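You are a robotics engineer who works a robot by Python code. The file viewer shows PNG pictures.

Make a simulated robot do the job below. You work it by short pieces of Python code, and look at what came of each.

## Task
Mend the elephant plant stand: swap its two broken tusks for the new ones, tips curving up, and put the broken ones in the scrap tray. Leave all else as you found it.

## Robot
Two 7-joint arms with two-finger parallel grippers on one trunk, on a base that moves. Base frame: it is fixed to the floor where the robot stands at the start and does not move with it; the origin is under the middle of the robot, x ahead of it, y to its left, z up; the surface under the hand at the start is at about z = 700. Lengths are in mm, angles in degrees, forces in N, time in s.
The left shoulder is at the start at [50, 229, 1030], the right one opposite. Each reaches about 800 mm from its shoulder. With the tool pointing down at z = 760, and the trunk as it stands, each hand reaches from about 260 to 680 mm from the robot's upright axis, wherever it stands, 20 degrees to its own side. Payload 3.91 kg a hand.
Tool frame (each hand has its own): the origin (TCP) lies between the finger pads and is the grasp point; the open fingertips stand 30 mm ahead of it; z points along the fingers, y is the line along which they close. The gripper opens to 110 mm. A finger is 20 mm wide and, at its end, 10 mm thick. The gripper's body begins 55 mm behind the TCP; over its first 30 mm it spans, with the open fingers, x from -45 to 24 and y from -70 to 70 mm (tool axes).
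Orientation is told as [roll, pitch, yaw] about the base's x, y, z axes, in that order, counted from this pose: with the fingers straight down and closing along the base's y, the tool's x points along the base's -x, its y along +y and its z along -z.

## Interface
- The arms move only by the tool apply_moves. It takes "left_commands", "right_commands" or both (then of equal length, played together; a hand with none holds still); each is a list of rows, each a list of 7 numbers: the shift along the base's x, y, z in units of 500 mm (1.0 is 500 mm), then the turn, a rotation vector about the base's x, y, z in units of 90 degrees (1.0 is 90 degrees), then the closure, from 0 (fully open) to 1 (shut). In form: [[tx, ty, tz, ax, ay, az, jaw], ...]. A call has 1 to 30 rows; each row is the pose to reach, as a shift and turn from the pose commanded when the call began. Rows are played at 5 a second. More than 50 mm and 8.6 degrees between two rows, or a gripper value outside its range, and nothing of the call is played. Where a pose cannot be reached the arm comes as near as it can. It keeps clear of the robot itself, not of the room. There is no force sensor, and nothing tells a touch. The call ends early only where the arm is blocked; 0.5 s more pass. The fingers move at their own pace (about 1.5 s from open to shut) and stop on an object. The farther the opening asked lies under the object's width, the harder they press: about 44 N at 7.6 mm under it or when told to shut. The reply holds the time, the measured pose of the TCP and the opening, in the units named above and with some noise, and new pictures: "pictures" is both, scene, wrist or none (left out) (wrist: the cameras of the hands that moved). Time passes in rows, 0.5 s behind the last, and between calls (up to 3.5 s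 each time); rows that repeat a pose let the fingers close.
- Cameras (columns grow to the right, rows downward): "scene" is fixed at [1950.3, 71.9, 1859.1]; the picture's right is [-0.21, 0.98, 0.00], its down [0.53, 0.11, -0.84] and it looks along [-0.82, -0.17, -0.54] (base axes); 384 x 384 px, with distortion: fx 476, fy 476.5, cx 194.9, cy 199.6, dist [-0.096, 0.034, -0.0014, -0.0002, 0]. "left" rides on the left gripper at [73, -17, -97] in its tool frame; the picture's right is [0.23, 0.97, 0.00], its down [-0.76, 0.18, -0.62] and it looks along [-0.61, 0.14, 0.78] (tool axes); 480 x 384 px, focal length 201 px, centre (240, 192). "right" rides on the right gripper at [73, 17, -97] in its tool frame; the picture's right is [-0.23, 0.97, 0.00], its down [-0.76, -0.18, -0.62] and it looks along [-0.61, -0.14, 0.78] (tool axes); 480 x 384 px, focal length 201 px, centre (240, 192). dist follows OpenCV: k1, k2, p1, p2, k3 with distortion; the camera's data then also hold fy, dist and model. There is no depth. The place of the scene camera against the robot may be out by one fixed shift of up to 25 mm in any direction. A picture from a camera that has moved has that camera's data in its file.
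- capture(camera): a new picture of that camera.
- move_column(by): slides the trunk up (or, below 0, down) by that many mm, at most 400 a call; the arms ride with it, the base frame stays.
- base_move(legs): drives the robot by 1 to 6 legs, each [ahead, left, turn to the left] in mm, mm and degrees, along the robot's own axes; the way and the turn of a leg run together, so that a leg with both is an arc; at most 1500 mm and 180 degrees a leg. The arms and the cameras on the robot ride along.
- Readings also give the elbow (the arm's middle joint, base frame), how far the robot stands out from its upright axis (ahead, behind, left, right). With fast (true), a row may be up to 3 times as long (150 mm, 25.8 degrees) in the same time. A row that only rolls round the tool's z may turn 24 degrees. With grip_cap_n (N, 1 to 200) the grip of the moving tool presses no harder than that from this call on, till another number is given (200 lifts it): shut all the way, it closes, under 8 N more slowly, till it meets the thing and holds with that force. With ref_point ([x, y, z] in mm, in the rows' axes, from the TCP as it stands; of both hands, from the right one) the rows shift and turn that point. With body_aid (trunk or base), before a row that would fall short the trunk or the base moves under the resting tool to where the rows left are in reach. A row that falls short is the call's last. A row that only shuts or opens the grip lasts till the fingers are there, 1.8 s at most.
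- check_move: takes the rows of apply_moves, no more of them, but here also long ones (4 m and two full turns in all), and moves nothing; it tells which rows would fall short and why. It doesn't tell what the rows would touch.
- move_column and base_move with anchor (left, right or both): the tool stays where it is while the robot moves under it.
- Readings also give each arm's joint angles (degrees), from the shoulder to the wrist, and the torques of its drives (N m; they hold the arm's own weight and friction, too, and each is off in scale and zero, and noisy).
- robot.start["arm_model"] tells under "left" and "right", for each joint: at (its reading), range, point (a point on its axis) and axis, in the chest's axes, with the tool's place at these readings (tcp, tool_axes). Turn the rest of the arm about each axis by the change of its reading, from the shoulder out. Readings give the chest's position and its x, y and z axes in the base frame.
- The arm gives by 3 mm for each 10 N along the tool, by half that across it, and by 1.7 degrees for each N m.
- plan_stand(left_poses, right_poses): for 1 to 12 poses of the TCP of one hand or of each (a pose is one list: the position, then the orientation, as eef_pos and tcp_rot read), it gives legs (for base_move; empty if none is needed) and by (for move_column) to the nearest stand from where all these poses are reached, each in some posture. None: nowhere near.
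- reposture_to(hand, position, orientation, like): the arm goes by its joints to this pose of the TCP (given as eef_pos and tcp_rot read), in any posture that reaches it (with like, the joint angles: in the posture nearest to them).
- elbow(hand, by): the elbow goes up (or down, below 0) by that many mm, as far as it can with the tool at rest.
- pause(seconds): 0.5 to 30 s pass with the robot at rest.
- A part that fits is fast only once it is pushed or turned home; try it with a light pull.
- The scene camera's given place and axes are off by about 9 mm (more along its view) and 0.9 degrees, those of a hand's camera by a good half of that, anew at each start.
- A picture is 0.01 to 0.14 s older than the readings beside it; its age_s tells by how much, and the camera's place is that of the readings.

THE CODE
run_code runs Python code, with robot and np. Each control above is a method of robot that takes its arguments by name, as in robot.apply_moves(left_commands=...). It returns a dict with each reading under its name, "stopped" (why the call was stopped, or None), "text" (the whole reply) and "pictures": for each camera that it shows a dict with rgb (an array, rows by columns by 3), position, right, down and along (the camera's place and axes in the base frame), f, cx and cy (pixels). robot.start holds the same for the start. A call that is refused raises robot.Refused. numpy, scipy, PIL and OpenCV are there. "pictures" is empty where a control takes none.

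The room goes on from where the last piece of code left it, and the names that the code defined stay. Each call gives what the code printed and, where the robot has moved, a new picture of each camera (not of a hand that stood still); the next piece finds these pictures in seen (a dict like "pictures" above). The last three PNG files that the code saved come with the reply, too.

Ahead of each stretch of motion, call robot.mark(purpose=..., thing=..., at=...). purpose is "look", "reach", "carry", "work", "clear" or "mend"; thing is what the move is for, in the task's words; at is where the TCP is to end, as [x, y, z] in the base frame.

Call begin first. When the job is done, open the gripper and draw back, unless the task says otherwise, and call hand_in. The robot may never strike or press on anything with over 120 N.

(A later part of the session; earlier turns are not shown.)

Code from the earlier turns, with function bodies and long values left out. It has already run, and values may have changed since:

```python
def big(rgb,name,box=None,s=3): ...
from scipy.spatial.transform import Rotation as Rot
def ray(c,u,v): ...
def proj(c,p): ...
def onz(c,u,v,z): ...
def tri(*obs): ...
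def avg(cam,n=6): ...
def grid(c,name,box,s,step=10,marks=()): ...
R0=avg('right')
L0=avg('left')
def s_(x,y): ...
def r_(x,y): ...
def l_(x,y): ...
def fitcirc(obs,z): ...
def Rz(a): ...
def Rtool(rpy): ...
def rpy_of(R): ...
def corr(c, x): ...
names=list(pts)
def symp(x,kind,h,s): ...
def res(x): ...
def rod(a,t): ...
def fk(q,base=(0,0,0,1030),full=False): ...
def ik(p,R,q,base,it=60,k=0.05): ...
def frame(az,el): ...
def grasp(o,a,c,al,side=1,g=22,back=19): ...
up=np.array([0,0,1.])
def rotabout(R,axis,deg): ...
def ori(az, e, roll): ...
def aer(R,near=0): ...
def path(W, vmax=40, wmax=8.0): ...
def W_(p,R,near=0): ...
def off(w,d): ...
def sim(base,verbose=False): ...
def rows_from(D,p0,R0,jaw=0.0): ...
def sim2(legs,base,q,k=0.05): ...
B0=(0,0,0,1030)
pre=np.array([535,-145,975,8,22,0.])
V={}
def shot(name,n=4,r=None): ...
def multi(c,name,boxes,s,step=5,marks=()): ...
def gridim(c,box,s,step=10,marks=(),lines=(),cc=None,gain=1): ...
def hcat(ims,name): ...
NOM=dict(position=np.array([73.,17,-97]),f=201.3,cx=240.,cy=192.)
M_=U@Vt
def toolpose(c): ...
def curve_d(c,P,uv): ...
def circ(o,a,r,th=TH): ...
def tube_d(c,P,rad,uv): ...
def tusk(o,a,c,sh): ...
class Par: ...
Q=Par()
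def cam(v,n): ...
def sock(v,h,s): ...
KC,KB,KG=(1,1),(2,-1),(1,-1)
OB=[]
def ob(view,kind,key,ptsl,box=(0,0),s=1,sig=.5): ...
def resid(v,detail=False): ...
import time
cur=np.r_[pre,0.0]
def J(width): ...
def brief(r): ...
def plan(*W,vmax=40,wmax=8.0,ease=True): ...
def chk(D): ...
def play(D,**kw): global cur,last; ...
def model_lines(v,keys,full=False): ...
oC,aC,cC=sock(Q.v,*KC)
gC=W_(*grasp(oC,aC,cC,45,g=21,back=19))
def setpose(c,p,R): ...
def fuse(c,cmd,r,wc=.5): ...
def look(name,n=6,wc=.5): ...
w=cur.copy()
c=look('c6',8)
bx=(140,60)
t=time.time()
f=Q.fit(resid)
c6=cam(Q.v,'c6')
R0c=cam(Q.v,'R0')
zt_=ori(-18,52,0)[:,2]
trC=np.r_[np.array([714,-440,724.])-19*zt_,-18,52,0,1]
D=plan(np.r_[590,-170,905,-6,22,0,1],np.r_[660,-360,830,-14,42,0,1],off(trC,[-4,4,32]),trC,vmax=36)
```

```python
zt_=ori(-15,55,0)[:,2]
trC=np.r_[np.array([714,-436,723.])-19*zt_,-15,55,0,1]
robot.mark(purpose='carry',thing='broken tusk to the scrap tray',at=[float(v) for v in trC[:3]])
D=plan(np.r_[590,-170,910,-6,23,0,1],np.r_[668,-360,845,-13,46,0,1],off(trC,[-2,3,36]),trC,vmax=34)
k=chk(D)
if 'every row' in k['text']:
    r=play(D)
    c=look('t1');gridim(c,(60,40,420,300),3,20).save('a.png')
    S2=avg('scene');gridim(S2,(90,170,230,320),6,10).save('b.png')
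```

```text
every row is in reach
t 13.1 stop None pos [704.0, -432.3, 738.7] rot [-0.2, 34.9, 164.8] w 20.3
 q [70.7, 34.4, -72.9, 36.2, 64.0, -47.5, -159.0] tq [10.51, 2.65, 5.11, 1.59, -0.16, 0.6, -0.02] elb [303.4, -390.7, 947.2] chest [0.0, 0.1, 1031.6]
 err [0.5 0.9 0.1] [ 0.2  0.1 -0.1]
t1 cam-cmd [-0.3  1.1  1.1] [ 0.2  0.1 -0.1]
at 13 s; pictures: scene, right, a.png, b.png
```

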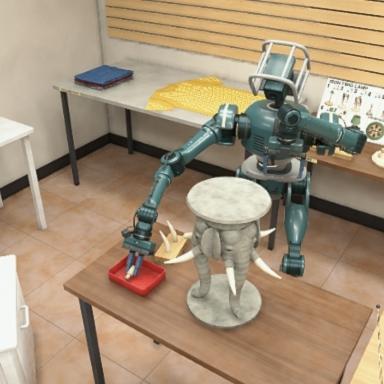

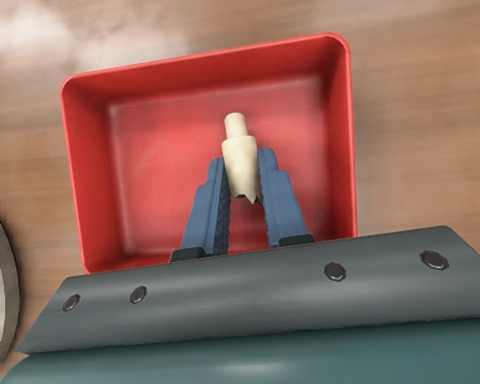

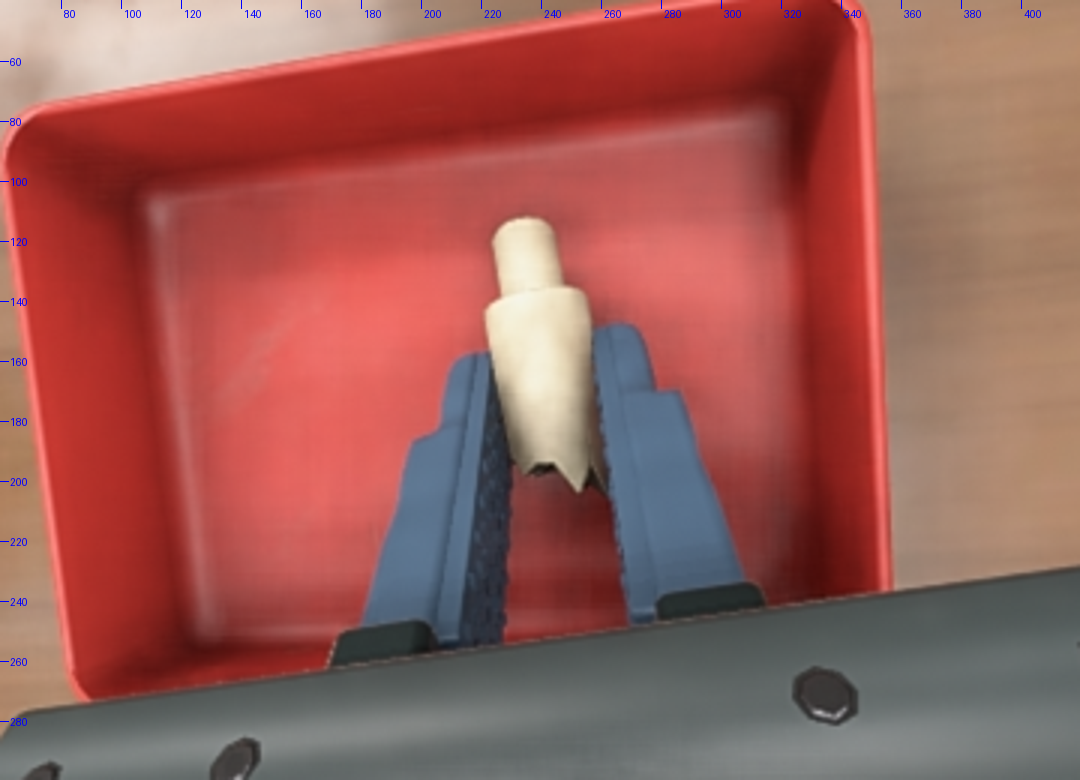

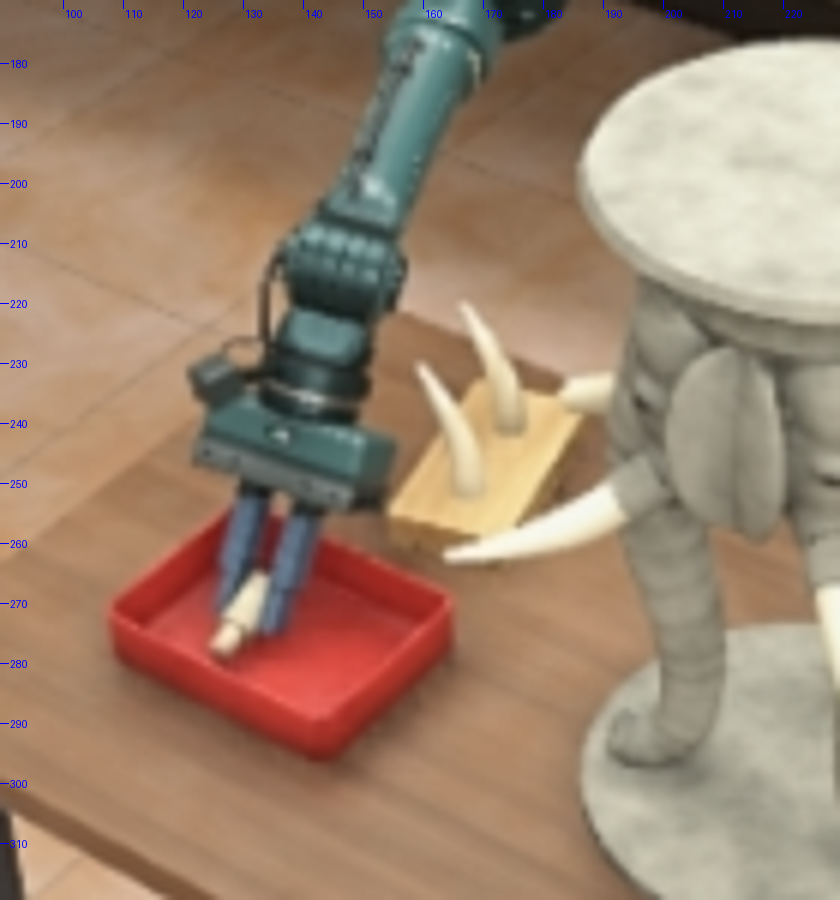

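```python
def FR(v,key):
    x=v['n_'+key]
    Rm=Rot.from_rotvec(np.radians([x[4],x[5],0])).as_matrix()
    return x[:3],Rm@up,Rm@np.array([np.cos(np.radians(x[3])),np.sin(np.radians(x[3])),0])
P_,_=tusk(np.zeros(3),up,np.array([1.,0,0]),Q.v['sh']);print('tip',P_[-1],P_[26])
ux=Q.v['p_bfl']+Q.v['p_bfr']-Q.v['p_bnl']-Q.v['p_bnr'];print('block az',np.degrees(np.arctan2(ux[1],ux[0])),[Q.v['p_'+n] for n in names[:4]])
azb=np.degrees(np.arctan2(ux[1],ux[0]))-90
for k,t_ in(('1','p_t1'),('2','p_t2')):
    o=Q.v[t_]-P_[-1,0]*frame(azb,0)[0];o[2]=723.6
    Q.add('n_'+k,np.r_[o,azb,0,0],[10,10,5,10,.7,.7]);print(o)
g1=W_(*grasp(*FR(Q.v,'1'),45,g=21,back=20),180);z1=ori(*g1[3:])[:,2];print(g1)
jo=J(44)
rel=cur.copy();rel[6]=jo
def plan_from(st,*W,vmax=40,wmax=8.0): return path([st]+[np.array(w,float) for w in W],vmax,wmax)
for mid in ([610,-470,865,35,52,85],[600,-470,865,25,50,90],[610,-470,865,45,55,70]):
    D=plan_from(rel,np.r_[cur[:3]+[-12,0,60],-10,53,8,jo],np.r_[mid,jo],np.r_[off(g1,-115*z1+[12,0,0])-[0,0,0,4,0,12],jo],np.r_[off(g1,-65*z1),jo],vmax=34)
    q=np.array(last['right_joint angles']);qs=[]
    for w in D: q,e,el=ik(w[:3],ori(*w[3:6]),q,B0,it=6,k=.02);qs.append(np.r_[q,e])
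    print(len(D),np.array(qs)[::3].round(0));chk(D)
```

```text
tip [30.6  0.  89. ] [ 1.8  0.  20.8]
block az -7.2142078346842755 [array([ 464.9, -366. ,  723.6]), array([ 473.9, -286. ,  723.5]), array([ 622.2, -304.9,  723.6]), array([ 613.7, -384.7,  723.7])]
[ 508.3 -331.3  723.6]
[ 578.2 -340.3  723.6]
[ 506.6 -345.3  758.7   82.8   45.   180. ]
17 [[  72.   40.  -73.   46.   63.  -50. -154.    0.]
 [  73.   53.  -66.   60.   77.  -56. -147.    0.]
 [  71.   58.  -59.   57.   94.  -65. -143.    0.]
 [  68.   61.  -55.   56.  106.  -76. -131.    0.]
 [  64.   64.  -54.   58.  116.  -84. -115.    0.]
 [  60.   64.  -56.   63.  121.  -87.  -93.    0.]]
every row is in reach
18 [[  72.   40.  -73.   46.   63.  -50. -154.    0.]
 [  72.   53.  -67.   63.   71.  -55. -140.    0.]
 [  70.   60.  -61.   67.   83.  -57. -127.    0.]
 [  66.   65.  -57.   68.   98.  -62. -118.    0.]
 [  63.   67.  -53.   63.  114.  -75. -115.    0.]
 [  62.   64.  -55.   61.  120.  -88. -101.    0.]]
every row is in reach
18 [[  72.   40.  -73.   46.   63.  -50. -153.    0.]
 [  73.   53.  -64.   56.   84.  -60. -162.    0.]
 [  75.   54.  -59.   45.  100.  -79. -166.    0.]
 [  71.   58.  -56.   50.  108.  -84. -146.    0.]
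 [  66.   62.  -55.   56.  115.  -86. -124.    0.]
 [  63.   64.  -56.   60.  120.  -88. -101.    0.]]
every row is in reach
at 13 s; pictures: scene
```

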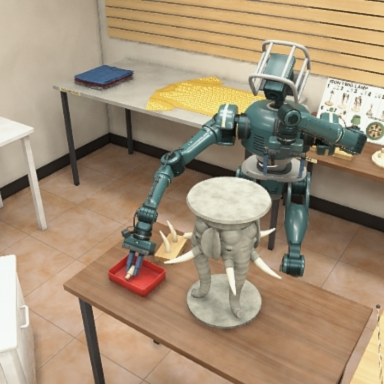

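```python
def boxd(P,lo,hi): return np.linalg.norm(np.maximum(np.maximum(np.array(lo)-P,P-np.array(hi)),0),axis=1)
def hand_d(P,w):
    R=ori(*w[3:6]);q=(P-w[:3])@R;h=max(110*(1-w[6]),20)/2
    qa=q.copy();qa[:,1]=np.abs(q[:,1])
    d=[boxd(qa,[-10,h,0],[10,h+11,30]),boxd(qa,[-11,h,-55],[11,h+19,0]),boxd(q,[-45,-70,-85],[24,70,-55]),boxd(q,[-45,-72,-125],[45,72,-85]),boxd(q,[40,-5,-125],[95,42,-80]),boxd(q,[-48,-48,-235],[48,48,-125])]
    return np.min(d,0)
def obstacles(skip=()):
    O={}
    for k in('1','2'):
        P,rad=tusk(*FR(Q.v,k),Q.v['sh']);O['new'+k]=(P[::4],rad[::4])
    for h in range(3):
        for s in(-1,1):
            P,rad=tusk(*sock(Q.v,h,s),Q.v['sh']);n=120 if (h,s) not in STUB else 52
            O['t%d%+d'%(h,s)]=(P[:n:3],rad[:n:3])
    ctr=Q.v['st'][:2]
    O['top']=(circ(np.r_[ctr,1112],up,120),8);O['head']=(np.vstack([circ(np.r_[ctr,z],up,112) for z in(970,1000,1030,1060)]),0)
    tc=np.array([[640.5,-472,738],[698.5,-316.5,738],[814.2,-361,738],[754.3,-514.8,738]]);O['tray']=(np.vstack([np.linspace(tc[i],tc[(i+1)%4],30) for i in range(4)]),2)
    gx,gy=np.meshgrid(np.arange(380,900,12),np.arange(-660,0,12));O['table']=(np.c_[gx.ravel(),gy.ravel(),np.full(gx.size,700)],0)
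    return {k:v for k,v in O.items() if k not in skip}
STUB={KB,KC}
def clear(D,skip=(),held=None,st=None):
    D=np.vstack([cur if st is None else st,D]);DD=np.vstack([np.linspace(a,b,4)[1:] for a,b in zip(D,D[1:])]);out={}
    for k,(P,rad) in obstacles(skip).items():
        ds=[(hand_d(P,w)-rad).min() for w in DD];i=int(np.argmin(ds))
        if ds[i]<60: out[k]=(round(float(ds[i])),i//3)
        if held is not None:
            ds=[(np.linalg.norm((w[:3]+held[0]@ori(*w[3:6]).T)[:,None]-P[None],axis=2)-held[1][:,None]-rad).min() for w in DD];i=int(np.argmin(ds))
            if ds[i]<60: out['held-'+k]=(round(float(ds[i])),i//3)
    print('clearance',out);return out
D=plan_from(rel,np.r_[cur[:3]+[-6,0,60],-10,53,8,jo],np.r_[605,-470,865,30,51,88,jo],np.r_[off(g1,-115*z1+[12,0,0])-[0,0,0,4,0,12],jo],np.r_[off(g1,-65*z1),jo],vmax=34)
o=clear(D,skip=('t1+1',));k=chk(D)
if 'every row' in k['text'] and min(v[0] for n,v in o.items() if n not in('table','tray'))>8:
    robot.mark(purpose='clear',thing='broken tusk in the scrap tray',at=[float(v) for v in cur[:3]])
    play(np.array([rel]))
    robot.mark(purpose='reach',thing='first new tusk',at=[float(v) for v in g1[:3]])
    r=play(D)
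    c=look('n1',8)
    gridim(c,(100,40,400,260),4,10,lines=model_lines(Q.v,['1','2']),cc=cam(Q.v,'n1')).save('a.png')
```

```text
clearance {'new1': (21, 17), 'new2': (29, 0), 'tray': (25, 0), 'table': (19, 0)}
every row is in reach
t 13.8 stop None pos [703.9, -432.2, 738.7] rot [-0.2, 34.9, 164.8] w 44.1
 q [70.7, 34.5, -72.9, 36.3, 63.9, -47.5, -158.8] tq [10.85, 2.4, 5.45, 1.7, -0.11, 0.64, -0.02] elb [302.4, -388.8, 949.4] chest [0.1, 0.1, 1031.6]
 err [0.4 1.  0.1] [ 0.2  0.1 -0.1]
t 18.0 stop None pos [499.7, -391.1, 803.8] rot [0.0, -44.8, 82.7] w 44.1
 q [59.0, 64.1, -59.5, 66.5, 122.2, -83.1, -87.7] tq [7.43, 3.97, 8.91, 1.15, 0.66, -0.06, -0.07] elb [183.7, -498.4, 958.8] chest [0.3, 0.3, 1030.0]
 err [-1.1 -0.2 -0.9] [-0.2  0.  -0.1]
n1 cam-cmd [-1.1  0.2  0.8] [-0.2 -0.  -0.1]
at 18 s; pictures: scene, right, a.png
```

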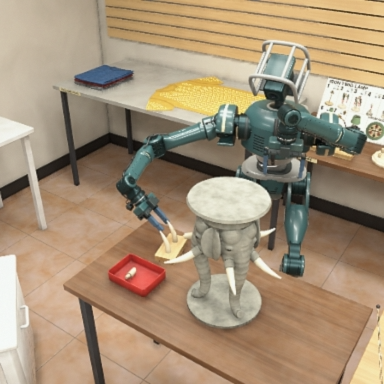

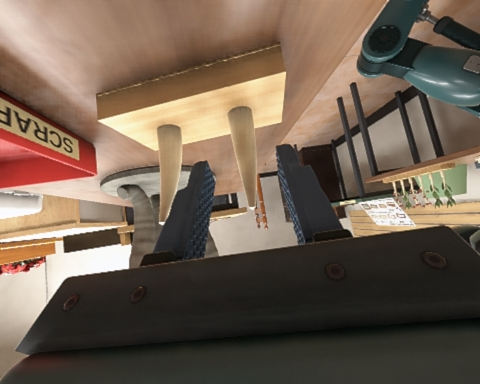

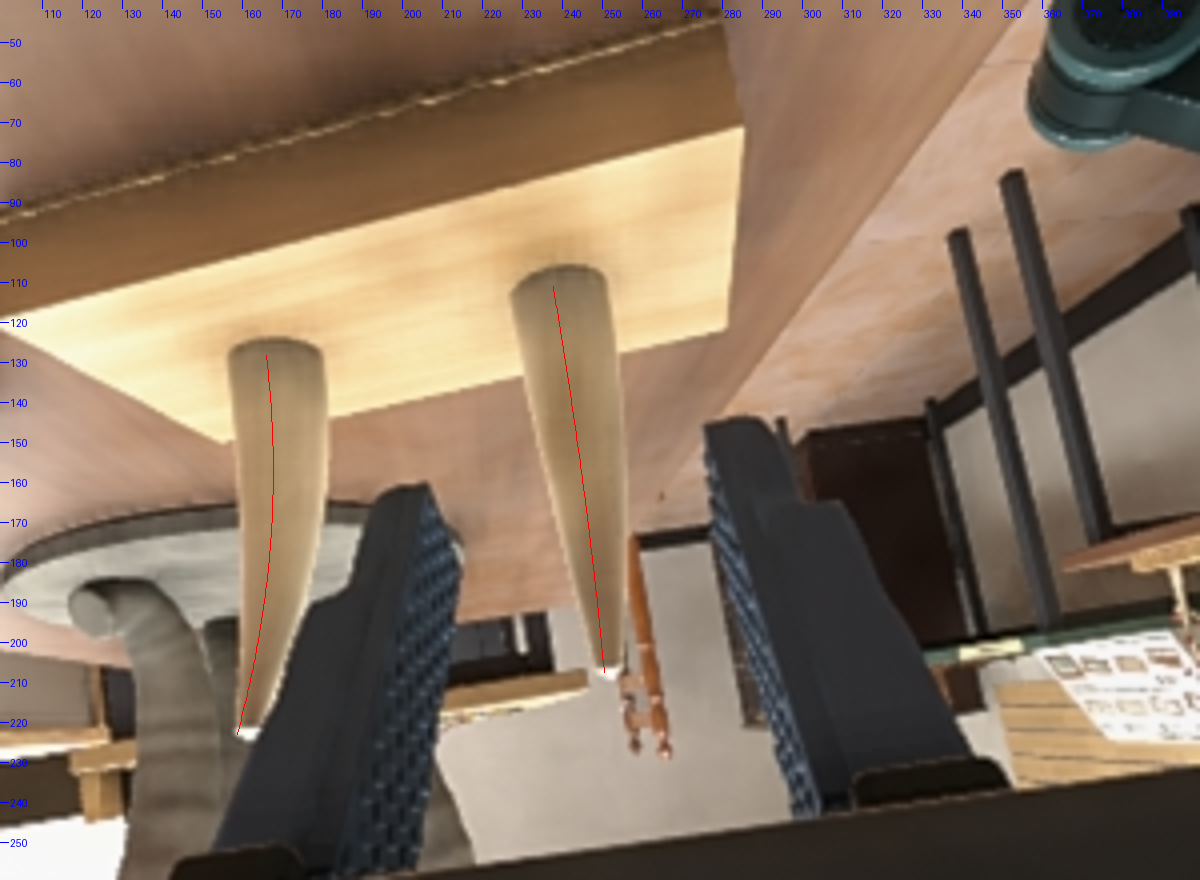

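```python
hcat([gridim(c,(145,110,195,235),8,5),gridim(c,(215,95,270,220),8,5)],'a.png')
gridim(c,(85,30,300,160),6,10).save('b.png')
hcat([gridim(R0,(215,105,260,175),12,5),gridim(L0,(0,30,60,110),10,5)],'c.png')
```

```text
at 18 s; pictures: a.png, b.png, c.png
```

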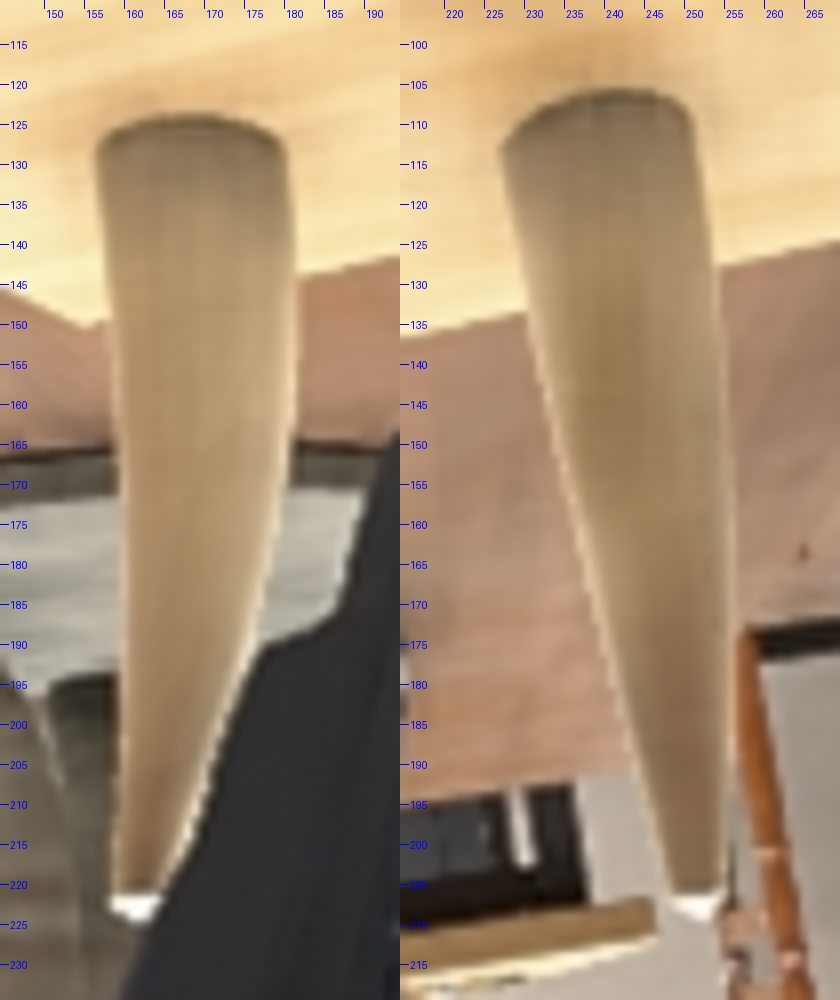

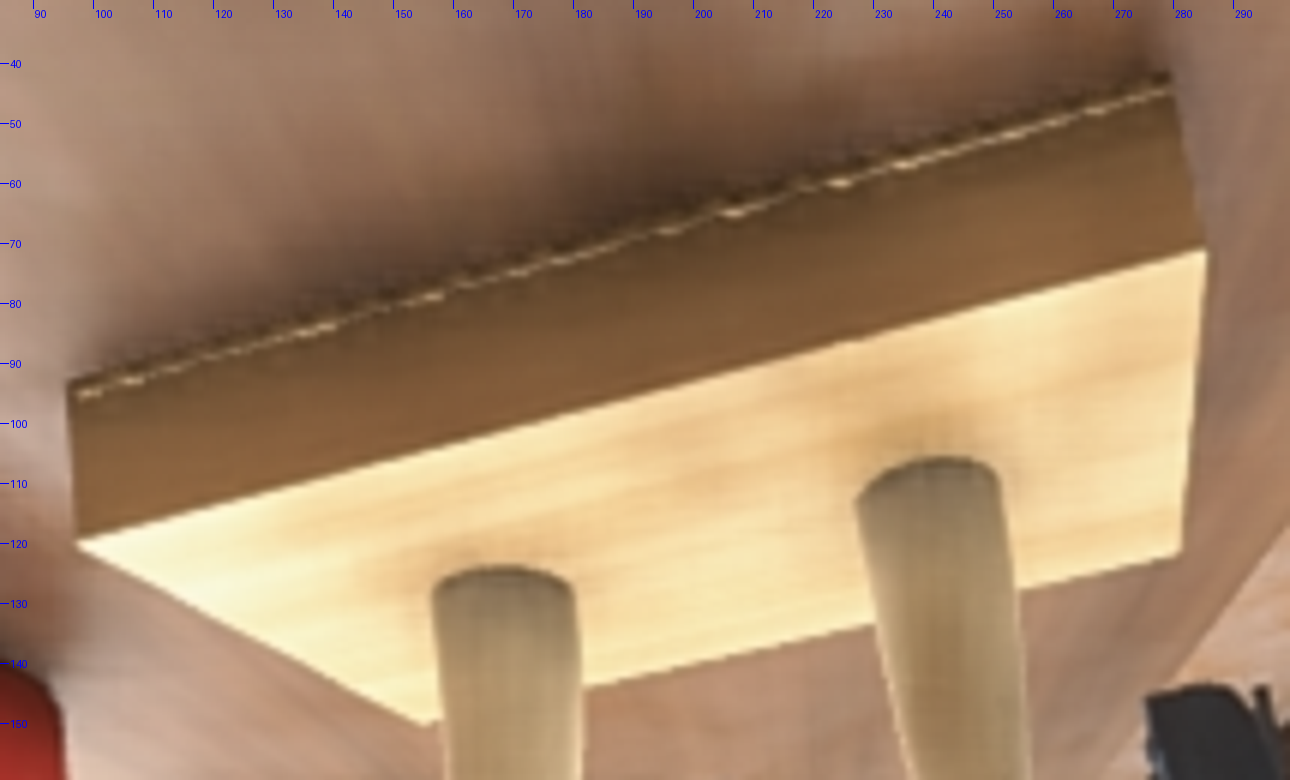

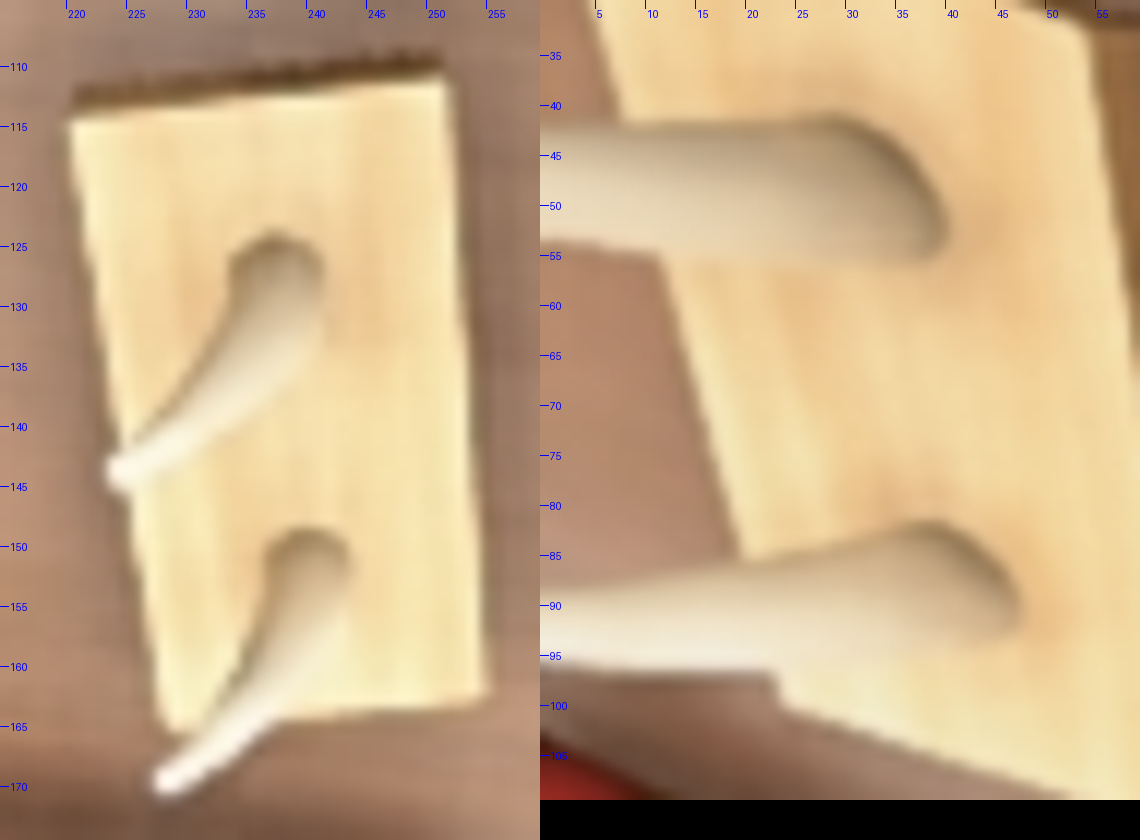

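```python
bx=(145,110)
ob('n1','tbase','2',[(190,114),(120,127),(262,127)],bx,8);ob('n1','tusk','2',[(97,170),(112,350),(119,520),(120,720),(113,860),(289,170),(298,330),(289,490),(260,640),(195,830)],bx,8);ob('n1','tip','2',[(135,905)],bx,8,.7)
bx=(215-50,95)
ob('n1','tbase','1',[(620,89),(540,108),(675,99)],bx,8);ob('n1','tusk','1',[(501,170),(530,340),(565,500),(615,700),(660,860),(696,140),(720,290),(734,480),(736,690),(726,860)],bx,8);ob('n1','tip','1',[(698,903)],bx,8,.7)
bx=(85,30)
ob('n1','pt','bfr',[(75,543)],bx,6);ob('n1','pt','bnr',[(1208,248)],bx,6);ob('n1','pt','bnl',[(1182,552)],bx,6);ob('n1','pt','bfl',[(425,726)],bx,6)
bx=(215,105)
ob('R0','tbase','1',[(275,231),(229,270),(324,270)],bx,12);ob('R0','tusk','1',[(205,360),(160,420),(300,375),(220,440)],bx,12);ob('R0','tip','1',[(122,472)],bx,12)
ob('R0','tbase','2',[(308,526),(264,560),(355,565)],bx,12);ob('R0','tusk','2',[(242,660),(215,715),(230,757)],bx,12);ob('R0','tip','2',[(167,780)],bx,12)
bx=(-54,30)
ob('L0','tbase','1',[(850,117),(910,160),(948,230)],bx,10,.7);ob('L0','tusk','1',[(560,126),(740,122),(560,241),(660,256)],bx,10,.7)
ob('L0','tbase','2',[(940,521),(995,555),(1022,605)],bx,10,.7);ob('L0','tusk','2',[(560,585),(760,560),(560,665),(750,675)],bx,10,.7)
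ob('S0','tip','1',[s_(191,356)[1:]],sig=.7);ob('S0','tip','2',[s_(141,428)[1:]],sig=.7)
bx=(100,40)
ob('n1','base',None,[(20,570),(150,537),(300,521)],bx,4,.8)
Q.add('d_n1',np.zeros(6),[.4]*3+[.08]*3)
resid0=resid
def resid(v,detail=False):
    r=resid0(v,detail)
    if detail: return r
    zb=np.mean([v['p_'+n][2] for n in names[:4]])
    return np.r_[r,(v['n_1'][2]-zb)/.3,(v['n_2'][2]-zb)/.3]
t=time.time();f=Q.fit(resid);print(f.cost,len(f.fun),time.time()-t)
Q.show(['cr','st','so','sl','hole','sh','disc','fin','n_1','n_2','p_bnr','d_n1'])
for k in (KC,KB): print(sock(Q.v,*k)[0])
print([o for o in resid(Q.v,True) if np.abs(o[3]).max()>.9])
P_,rad_=tusk(np.zeros(3),up,np.array([1.,0,0]),Q.v['sh']);print('tip',P_[-1],P_[26],rad_[[10,26,50]])
```

```text
53.94036716317559 402 82.09428596496582
cr [-2.45, -2.31, 8.06, -0.25, 0.22, -0.03] +- [0.23, 0.59, 0.79, 0.09, 0.08, 0.07]
st [767.96, -91.86, 38.5] +- [1.02, 0.42, 0.15]
so [99.93, 46.73, 941.74, 19.07, -29.32] +- [0.44, 0.29, 0.54, 0.25, 0.4]
sl [14.46, 24.36] +- [0.1, 0.23]
hole [7.23] +- [0.13]
sh [95.03, 37.01, 11.25, 2.13, 1.71, 0.94] +- [0.48, 1.47, 0.13, 0.24, 0.1, 0.07]
disc [713.06, 125.54, 1119.68, 120.22] +- [1.0, 0.58, 2.18, 1.39]
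fin [9.51, 29.36, 0.77] +- [0.12, 0.81, 0.25]
n_1 [507.8, -330.77, 724.73, -97.36, -0.22, 0.16] +- [0.52, 0.76, 0.69, 1.64, 0.54, 0.56]
n_2 [576.87, -339.38, 724.73, -96.82, 0.04, 0.18] +- [0.62, 0.74, 0.69, 1.95, 0.51, 0.62]
p_bnr [463.26, -365.43, 724.63] +- [0.58, 0.88, 0.75]
d_n1 [-0.15, 0.0, -0.0, 0.01, -0.02, -0.0] +- [0.38, 0.38, 0.38, 0.08, 0.08, 0.08]
[657.9 -98.7 941.7]
[ 736.5 -197.6  941.7]
[('c1', 'tusk', (1, -1), np.float64(-1.0)), ('S0', 'mouth', (0, -1), array([-0.2,  1.1])), ('R0', 'mouth', (2, -1), array([-0.1,  1.2])), ('R0', 'mouth', (1, 1), array([ 2. , -1.5])), ('R0', 'base', None, np.float64(1.0)), ('R0', 'base', None, np.float64(-1.7)), ('L0', 'base', None, np.float64(-1.2)), ('c2', 'tip', (1, -1), array([-0.3, -1. ]))]
tip [30.6  0.  88.3] [ 1.7  0.  20.7] [11.1 10.6  9.2]
at 18 s; pictures: none, as the robot has not moved
```

```python
o1=Q.v['n_1'][:3].copy();c1_=frame(-97.2,0)[0]
g1=W_(*grasp(o1,up,c1_,45,g=21,back=19.5),180);g1[:3]+=[.5,0,0];print(g1)
D=plan(np.r_[g1,J(36)],vmax=14);clear(D,skip=('t1+1',))
r=play(D)
c=look('n2',8)
gridim(c,(110,70,330,260),5,10,lines=model_lines(Q.v,['1','2'])+[circ(o1,up,Q.v['sh'][2])],cc=cam(Q.v,'n2')).save('a.png')
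```

```text
[ 506.6 -344.4  759.5   82.8   45.   180. ]
clearance {'new1': (5, 4), 'new2': (5, 4), 'table': (31, 4)}
t 19.4 stop None pos [506.8, -343.8, 759.9] rot [0.0, -45.0, 82.8] w 35.9
 q [55.3, 60.5, -62.3, 69.7, 121.3, -74.4, -86.6] tq [7.14, 4.72, 8.97, 1.44, 0.57, 0.01, -0.07] elb [192.9, -491.9, 944.8] chest [-0.1, -0.1, 1031.3]
 err [0.2 0.6 0.4] [ 0. -0.  0.]
n2 cam-cmd [ 0.4  0.9 -0.3] [-0.1 -0.   0.1]
at 19 s; pictures: scene, right, a.png
```

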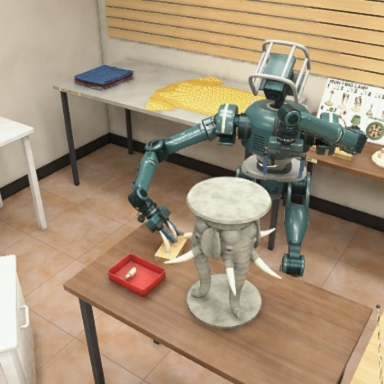

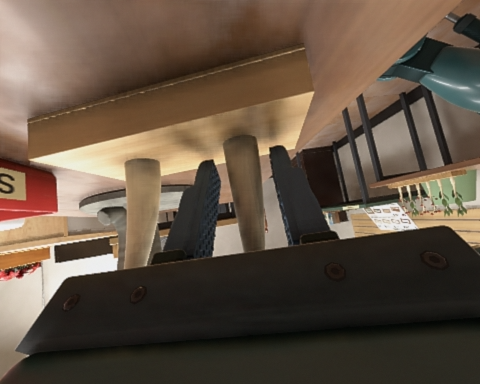

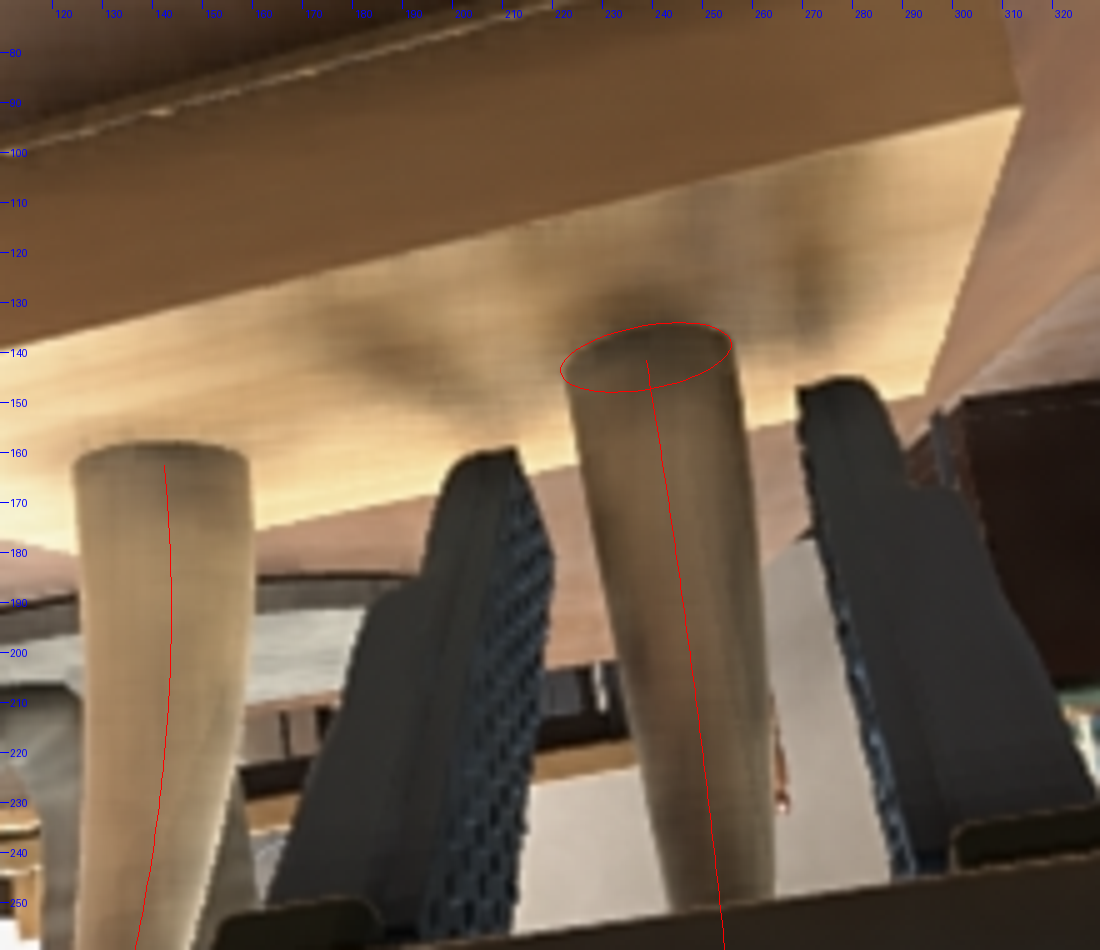

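```python
w=cur.copy();w[6]=1
r=play(np.array([w]));g1_used=cur.copy()
c=look('n3',8)
robot.mark(purpose='carry',thing='first new tusk to the socket facing the robot',at=[float(v) for v in gC[:3]])
r=play(plan(off(cur,[0,0,40]),vmax=10))
c=look('n4',8)
hcat([gridim(V[n],(205,100,275,255),6,5,gain=g) for n,g in(('c6',1),('n3',1.5),('n4',1.5))],'a.png')
```

```text
t 20.2 stop None pos [507.6, -343.6, 760.2] rot [-0.1, -45.0, 82.8] w 20.0
 q [55.4, 60.6, -62.3, 69.8, 121.3, -74.4, -86.5] tq [7.46, 4.5, 8.95, 1.5, 0.59, 0.05, -0.03] elb [195.3, -490.4, 943.1] chest [-0.2, -0.1, 1031.3]
 err [1.  0.8 0.7] [-0.  -0.1 -0.1]
n3 cam-cmd [-0.8  0.2  1.2] [ 0.  -0.1  0.1]
t 21.4 stop None pos [506.2, -345.8, 800.1] rot [0.0, -44.9, 82.8] w 20.0
 q [58.4, 62.6, -60.6, 72.9, 120.9, -77.5, -82.2] tq [7.56, 3.7, 9.34, 1.17, 0.63, 0.02, -0.02] elb [192.5, -493.4, 956.2] chest [-0.2, -0.1, 1031.3]
 err [-0.4 -1.4  0.6] [-0.1  0.   0. ]
n4 cam-cmd [-0.1  0.3  1.3] [-0.1 -0.  -0. ]
at 21 s; pictures: scene, right, a.png
```

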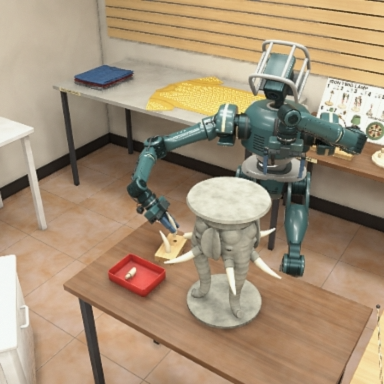

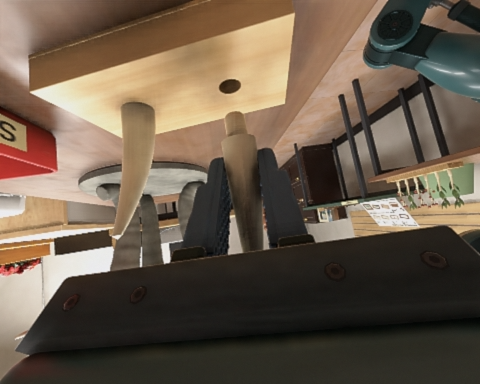

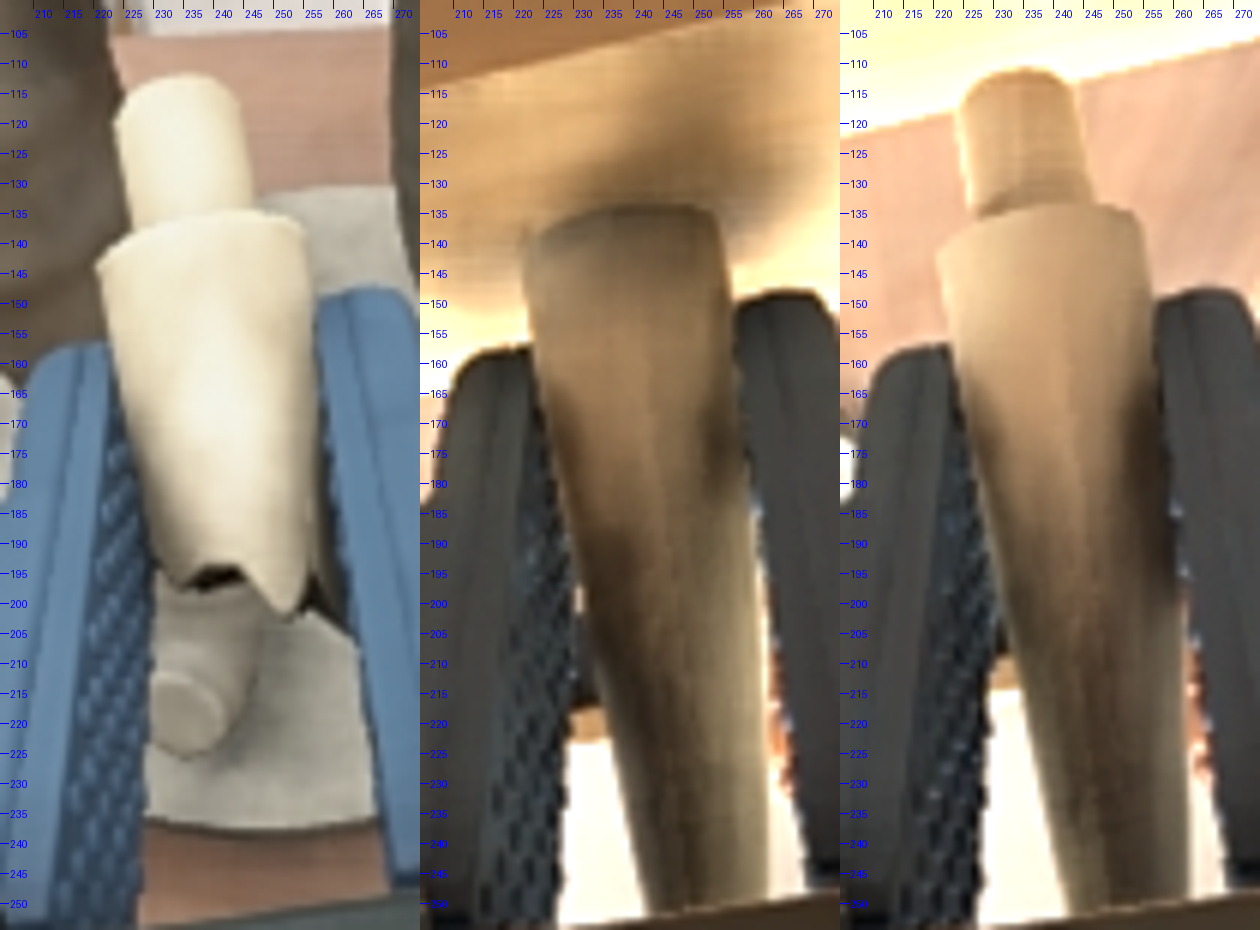

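```python
hcat([gridim(V['n4'],(205,65,255,105),10,5,gain=1.1),gridim(V['n4'],(110,90,170,245),6,5)],'a.png')
gridim(V['n4'],(15,0,310,150),4.5,10).save('b.png')
gridim(V['n2'],(15,35,325,195),4.5,10,gain=1.4).save('c.png')
```

```text
at 21 s; pictures: a.png, b.png, c.png
```

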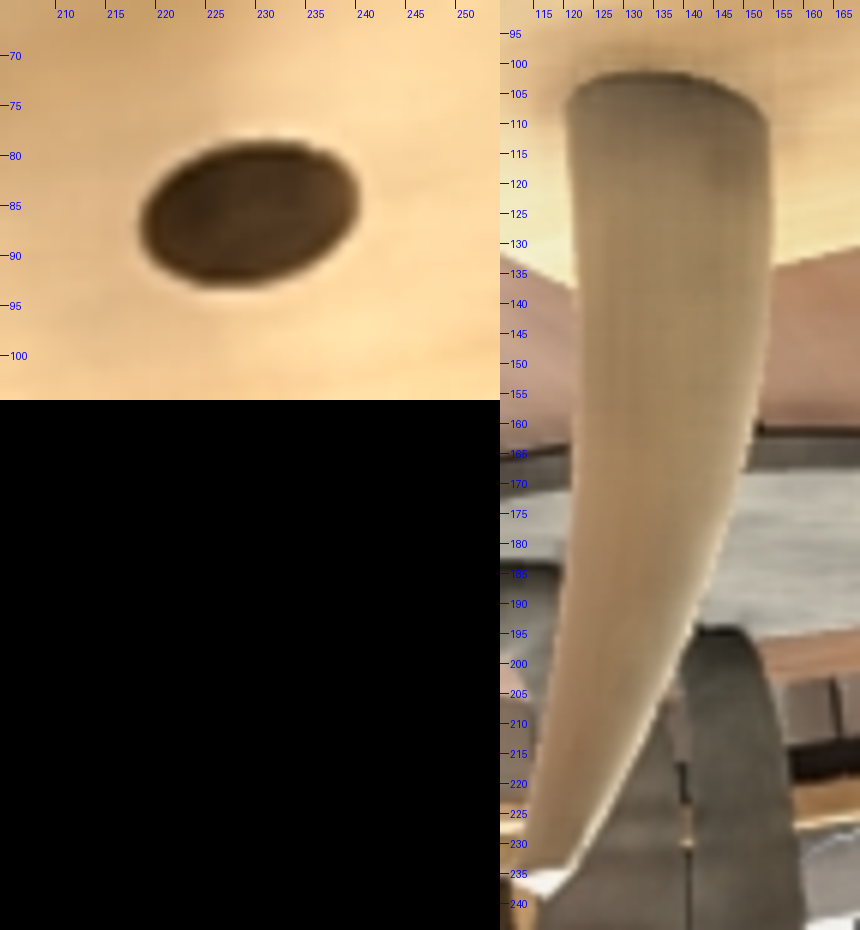

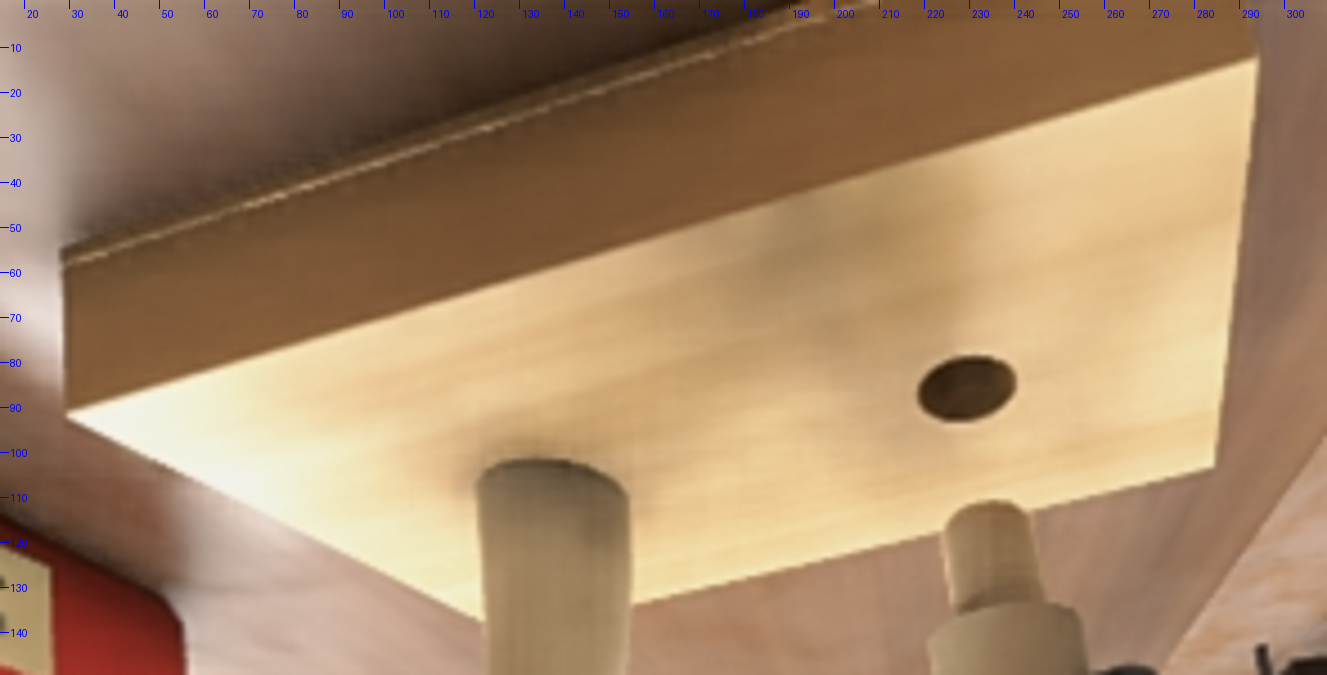

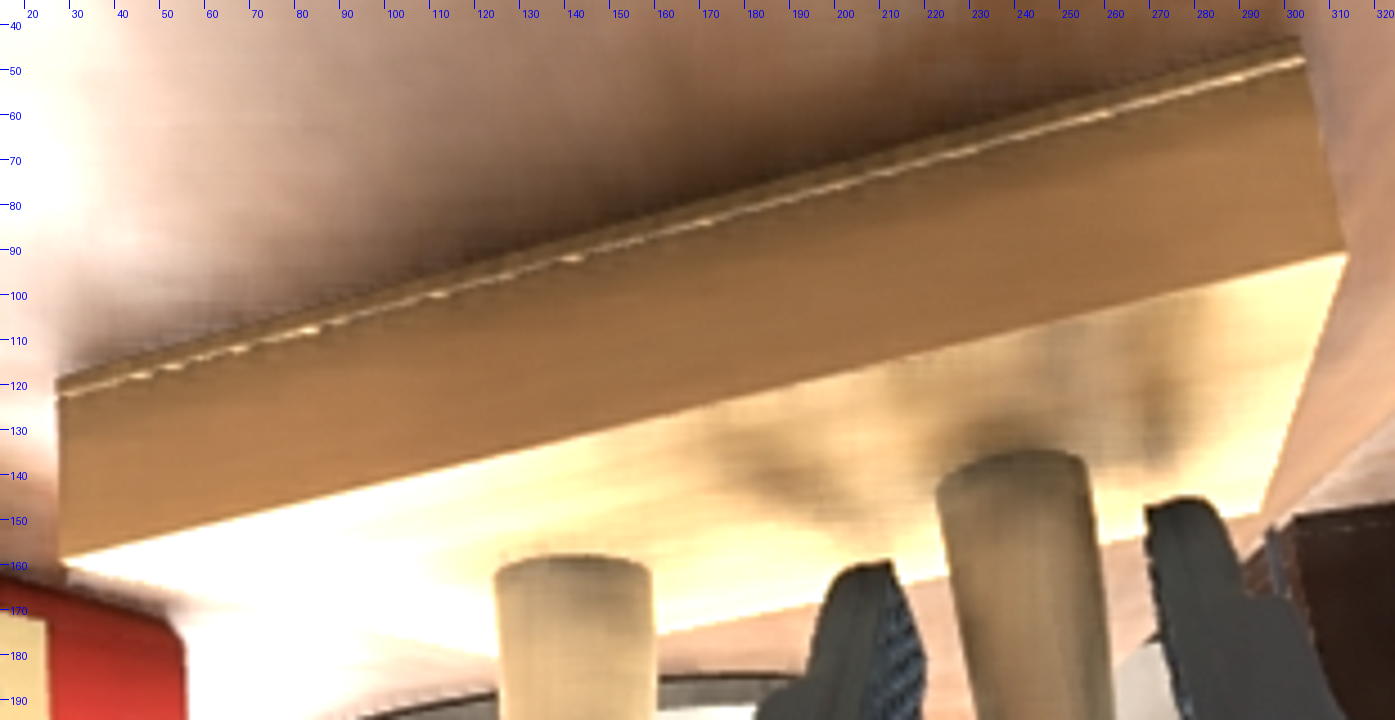

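```python
def fit(s,fn,names=None,nfev=8):
    names=names or list(s.v);sz=np.cumsum([0]+[len(s.v[n]) for n in names])
    def F(x):
        v=dict(s.v);v.update({n:x[a:b] for n,a,b in zip(names,sz,sz[1:])})
        return np.r_[fn(v),np.concatenate([[]]+[(v[n]-s.mu[n])/s.sig[n] for n in names if s.sig[n] is not None])]
    x=np.concatenate([s.v[n] for n in names])
    for it in range(nfev):
        r=F(x);Jm=np.array([(F(x+np.eye(len(x))[i]*1e-3)-r)/1e-3 for i in range(len(x))]).T
        w=1/np.sqrt(np.sqrt(1+(r/2)**2));H=(Jm*w[:,None]).T@(Jm*w[:,None])+1e-6*np.eye(len(x))
        dx=-np.linalg.solve(H,Jm.T@(r*w*w));x=x+dx
        if np.abs(dx).max()<.03:break
    cov=np.linalg.inv(H);s.sd={}
    for n,a,b in zip(names,sz,sz[1:]): s.v[n]=x[a:b];s.sd[n]=np.sqrt(np.diag(cov)[a:b])
    r=F(x);print('iters',it+1,'cost',.5*r@r,len(r))
bx=(205,65)
Q.add('bh',[7.2])
# the block's hole: centre of the dark ellipse
for x,y in [(139,222),(361,200),(270,140),(222,290),(175,167),(325,260),(335,155),(160,270)]: OB.append(('n4','hole','1',(bx[0]+x/10-.5,bx[1]+y/10-.5),.5))
bx=(110-500/6,90)
ob('n4','tbase','2',[(645,71),(590,82),(735,92)],bx,6);ob('n4','tusk','2',[(567,130),(578,300),(570,500),(550,700),(530,830),(770,150),(768,310),(738,500),(660,710),(590,845)],bx,6)
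bx=(15,0)
ob('n4','pt','bfr',[(65,416)],bx,4.5);ob('n4','pt','bnr',[(1259,57)],bx,4.5);ob('n4','pt','bnl',[(1215,466)],bx,4.5)
bx=(15,35)
ob('n2','pt','bfr',[(60,560)],bx,4.5);ob('n2','pt','bnr',[(1348,253)],bx,4.5);ob('n2','pt','bnl',[(1262,510)],bx,4.5)
ob('n2','tbase','1',[(1025,449),(965,464),(1070,455)],bx,4.5);ob('n2','tbase','2',[(575,554),(520,560),(630,560)],bx,4.5)
bx=(110,70)
ob('n2','tusk','1',[(567,400),(592,540),(635,750),(668,890),(738,370),(756,520),(772,720),(775,880)],bx,5);ob('n2','tusk','2',[(75,490),(82,640),(78,900),(252,500),(248,660),(210,860)],bx,5)
for n in('n2','n4'):Q.add('d_'+n,np.zeros(6),[.4]*3+[.08]*3)
t=time.time();fit(Q,resid,nfev=5);print(time.time()-t)
Q.show(['cr','st','so','sl','hole','sh','fin','n_1','n_2','d_n2','d_n4','d_c6','d_c3'])
for k in (KC,KB): print(sock(Q.v,*k)[0])
print([o for o in resid(Q.v,True) if np.abs(o[3]).max()>.9])
np.set_printoptions(precision=2)
def truepose(n):
    return toolpose(corr(V[n],Q.v['d_'+n])) if 'd_'+n in Q.v else toolpose(V[n])
def intool(n,o,a,back=0):
    p,R=truepose(n);q=R.T@(o+a*back-p);u=R.T@a
    return q,round(np.degrees(np.arctan2(-u[0],-u[2])),2),round(np.degrees(np.arcsin(u[1])),2),'a,c',np.array([-(q[0]+q[2]),(q[0]-q[2])])/2**.5
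oC,aC,cC=sock(Q.v,*KC)
print('stub c3',intool('c3',oC,aC));print('stub c4',intool('c4',oC,aC));print('stub c6',intool('c6',oC,aC,42))
o1,a1,_=FR(Q.v,'1');print('new n2',intool('n2',o1,a1));print('new n3',intool('n3',o1,a1));print('new n4',intool('n4',o1,a1,40))
```

```text
iters 5 cost 74.28919782266092 467
47.15854525566101
cr [-2.45, -2.2, 7.94, -0.23, 0.22, -0.04] +- [0.22, 0.53, 0.68, 0.09, 0.08, 0.06]
st [767.88, -91.86, 38.5] +- [0.92, 0.41, 0.14]
so [99.91, 46.72, 941.8, 19.13, -29.4] +- [0.4, 0.27, 0.48, 0.24, 0.38]
sl [14.47, 24.36] +- [0.1, 0.22]
hole [7.45] +- [0.1]
sh [95.03, 36.05, 11.23, 1.91, 1.67, 0.89] +- [0.44, 1.15, 0.1, 0.18, 0.07, 0.05]
fin [9.51, 29.29, 0.79] +- [0.11, 0.74, 0.21]
n_1 [507.68, -330.8, 724.92, -97.02, -0.19, 0.01] +- [0.32, 0.66, 0.56, 1.41, 0.47, 0.43]
n_2 [576.93, -339.22, 724.87, -98.06, 0.11, 0.49] +- [0.47, 0.65, 0.56, 1.79, 0.47, 0.57]
d_n2 [-0.08, -0.06, 0.38, 0.01, 0.02, -0.04] +- [0.27, 0.29, 0.29, 0.07, 0.07, 0.07]
d_n4 [-0.02, -0.01, -0.59, 0.01, -0.03, 0.03] +- [0.28, 0.29, 0.31, 0.07, 0.07, 0.07]
d_c6 [0.04, -0.13, -0.25, 0.02, 0.0, -0.0] +- [0.27, 0.31, 0.37, 0.07, 0.07, 0.08]
d_c3 [-0.09, 0.35, 0.21, -0.03, -0.01, 0.0] +- [0.27, 0.3, 0.37, 0.08, 0.08, 0.08]
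[657.8 -98.7 941.8]
[ 736.4 -197.6  941.8]
[('c1', 'tusk', (1, -1), np.float64(-1.0)), ('S0', 'mouth', (0, -1), array([-0.2,  1. ])), ('R0', 'mouth', (2, -1), array([-0.1,  1.2])), ('R0', 'mouth', (1, 1), array([ 2. , -1.5])), ('R0', 'base', None, np.float64(1.0)), ('R0', 'base', None, np.float64(-1.8)), ('L0', 'base', None, np.float64(-1.2)), ('n2', 'tusk', '2', np.float64(-1.0))]
stub c3 (array([15.86,  0.96, 32.34]), np.float64(45.28), np.float64(0.02), 'a,c', array([-34.08, -11.66]))
stub c4 (array([15.31,  0.55, 32.12]), np.float64(45.19), np.float64(0.02), 'a,c', array([-33.53, -11.89]))
stub c6 (array([14.57,  0.63, 32.55]), np.float64(45.23), np.float64(-0.02), 'a,c', array([-33.32, -12.72]))
new n2 (array([15.23,  0.82, 33.53]), np.float64(45.16), np.float64(-0.03), 'a,c', array([-34.48, -12.94]))
new n3 (array([15.32,  0.67, 34.26]), np.float64(45.21), np.float64(-0.02), 'a,c', array([-35.06, -13.39]))
new n4 (array([14.39,  0.52, 35.2 ]), np.float64(45.13), np.float64(0.04), 'a,c', array([-35.07, -14.71]))
at 21 s; pictures: none, as the robot has not moved
```

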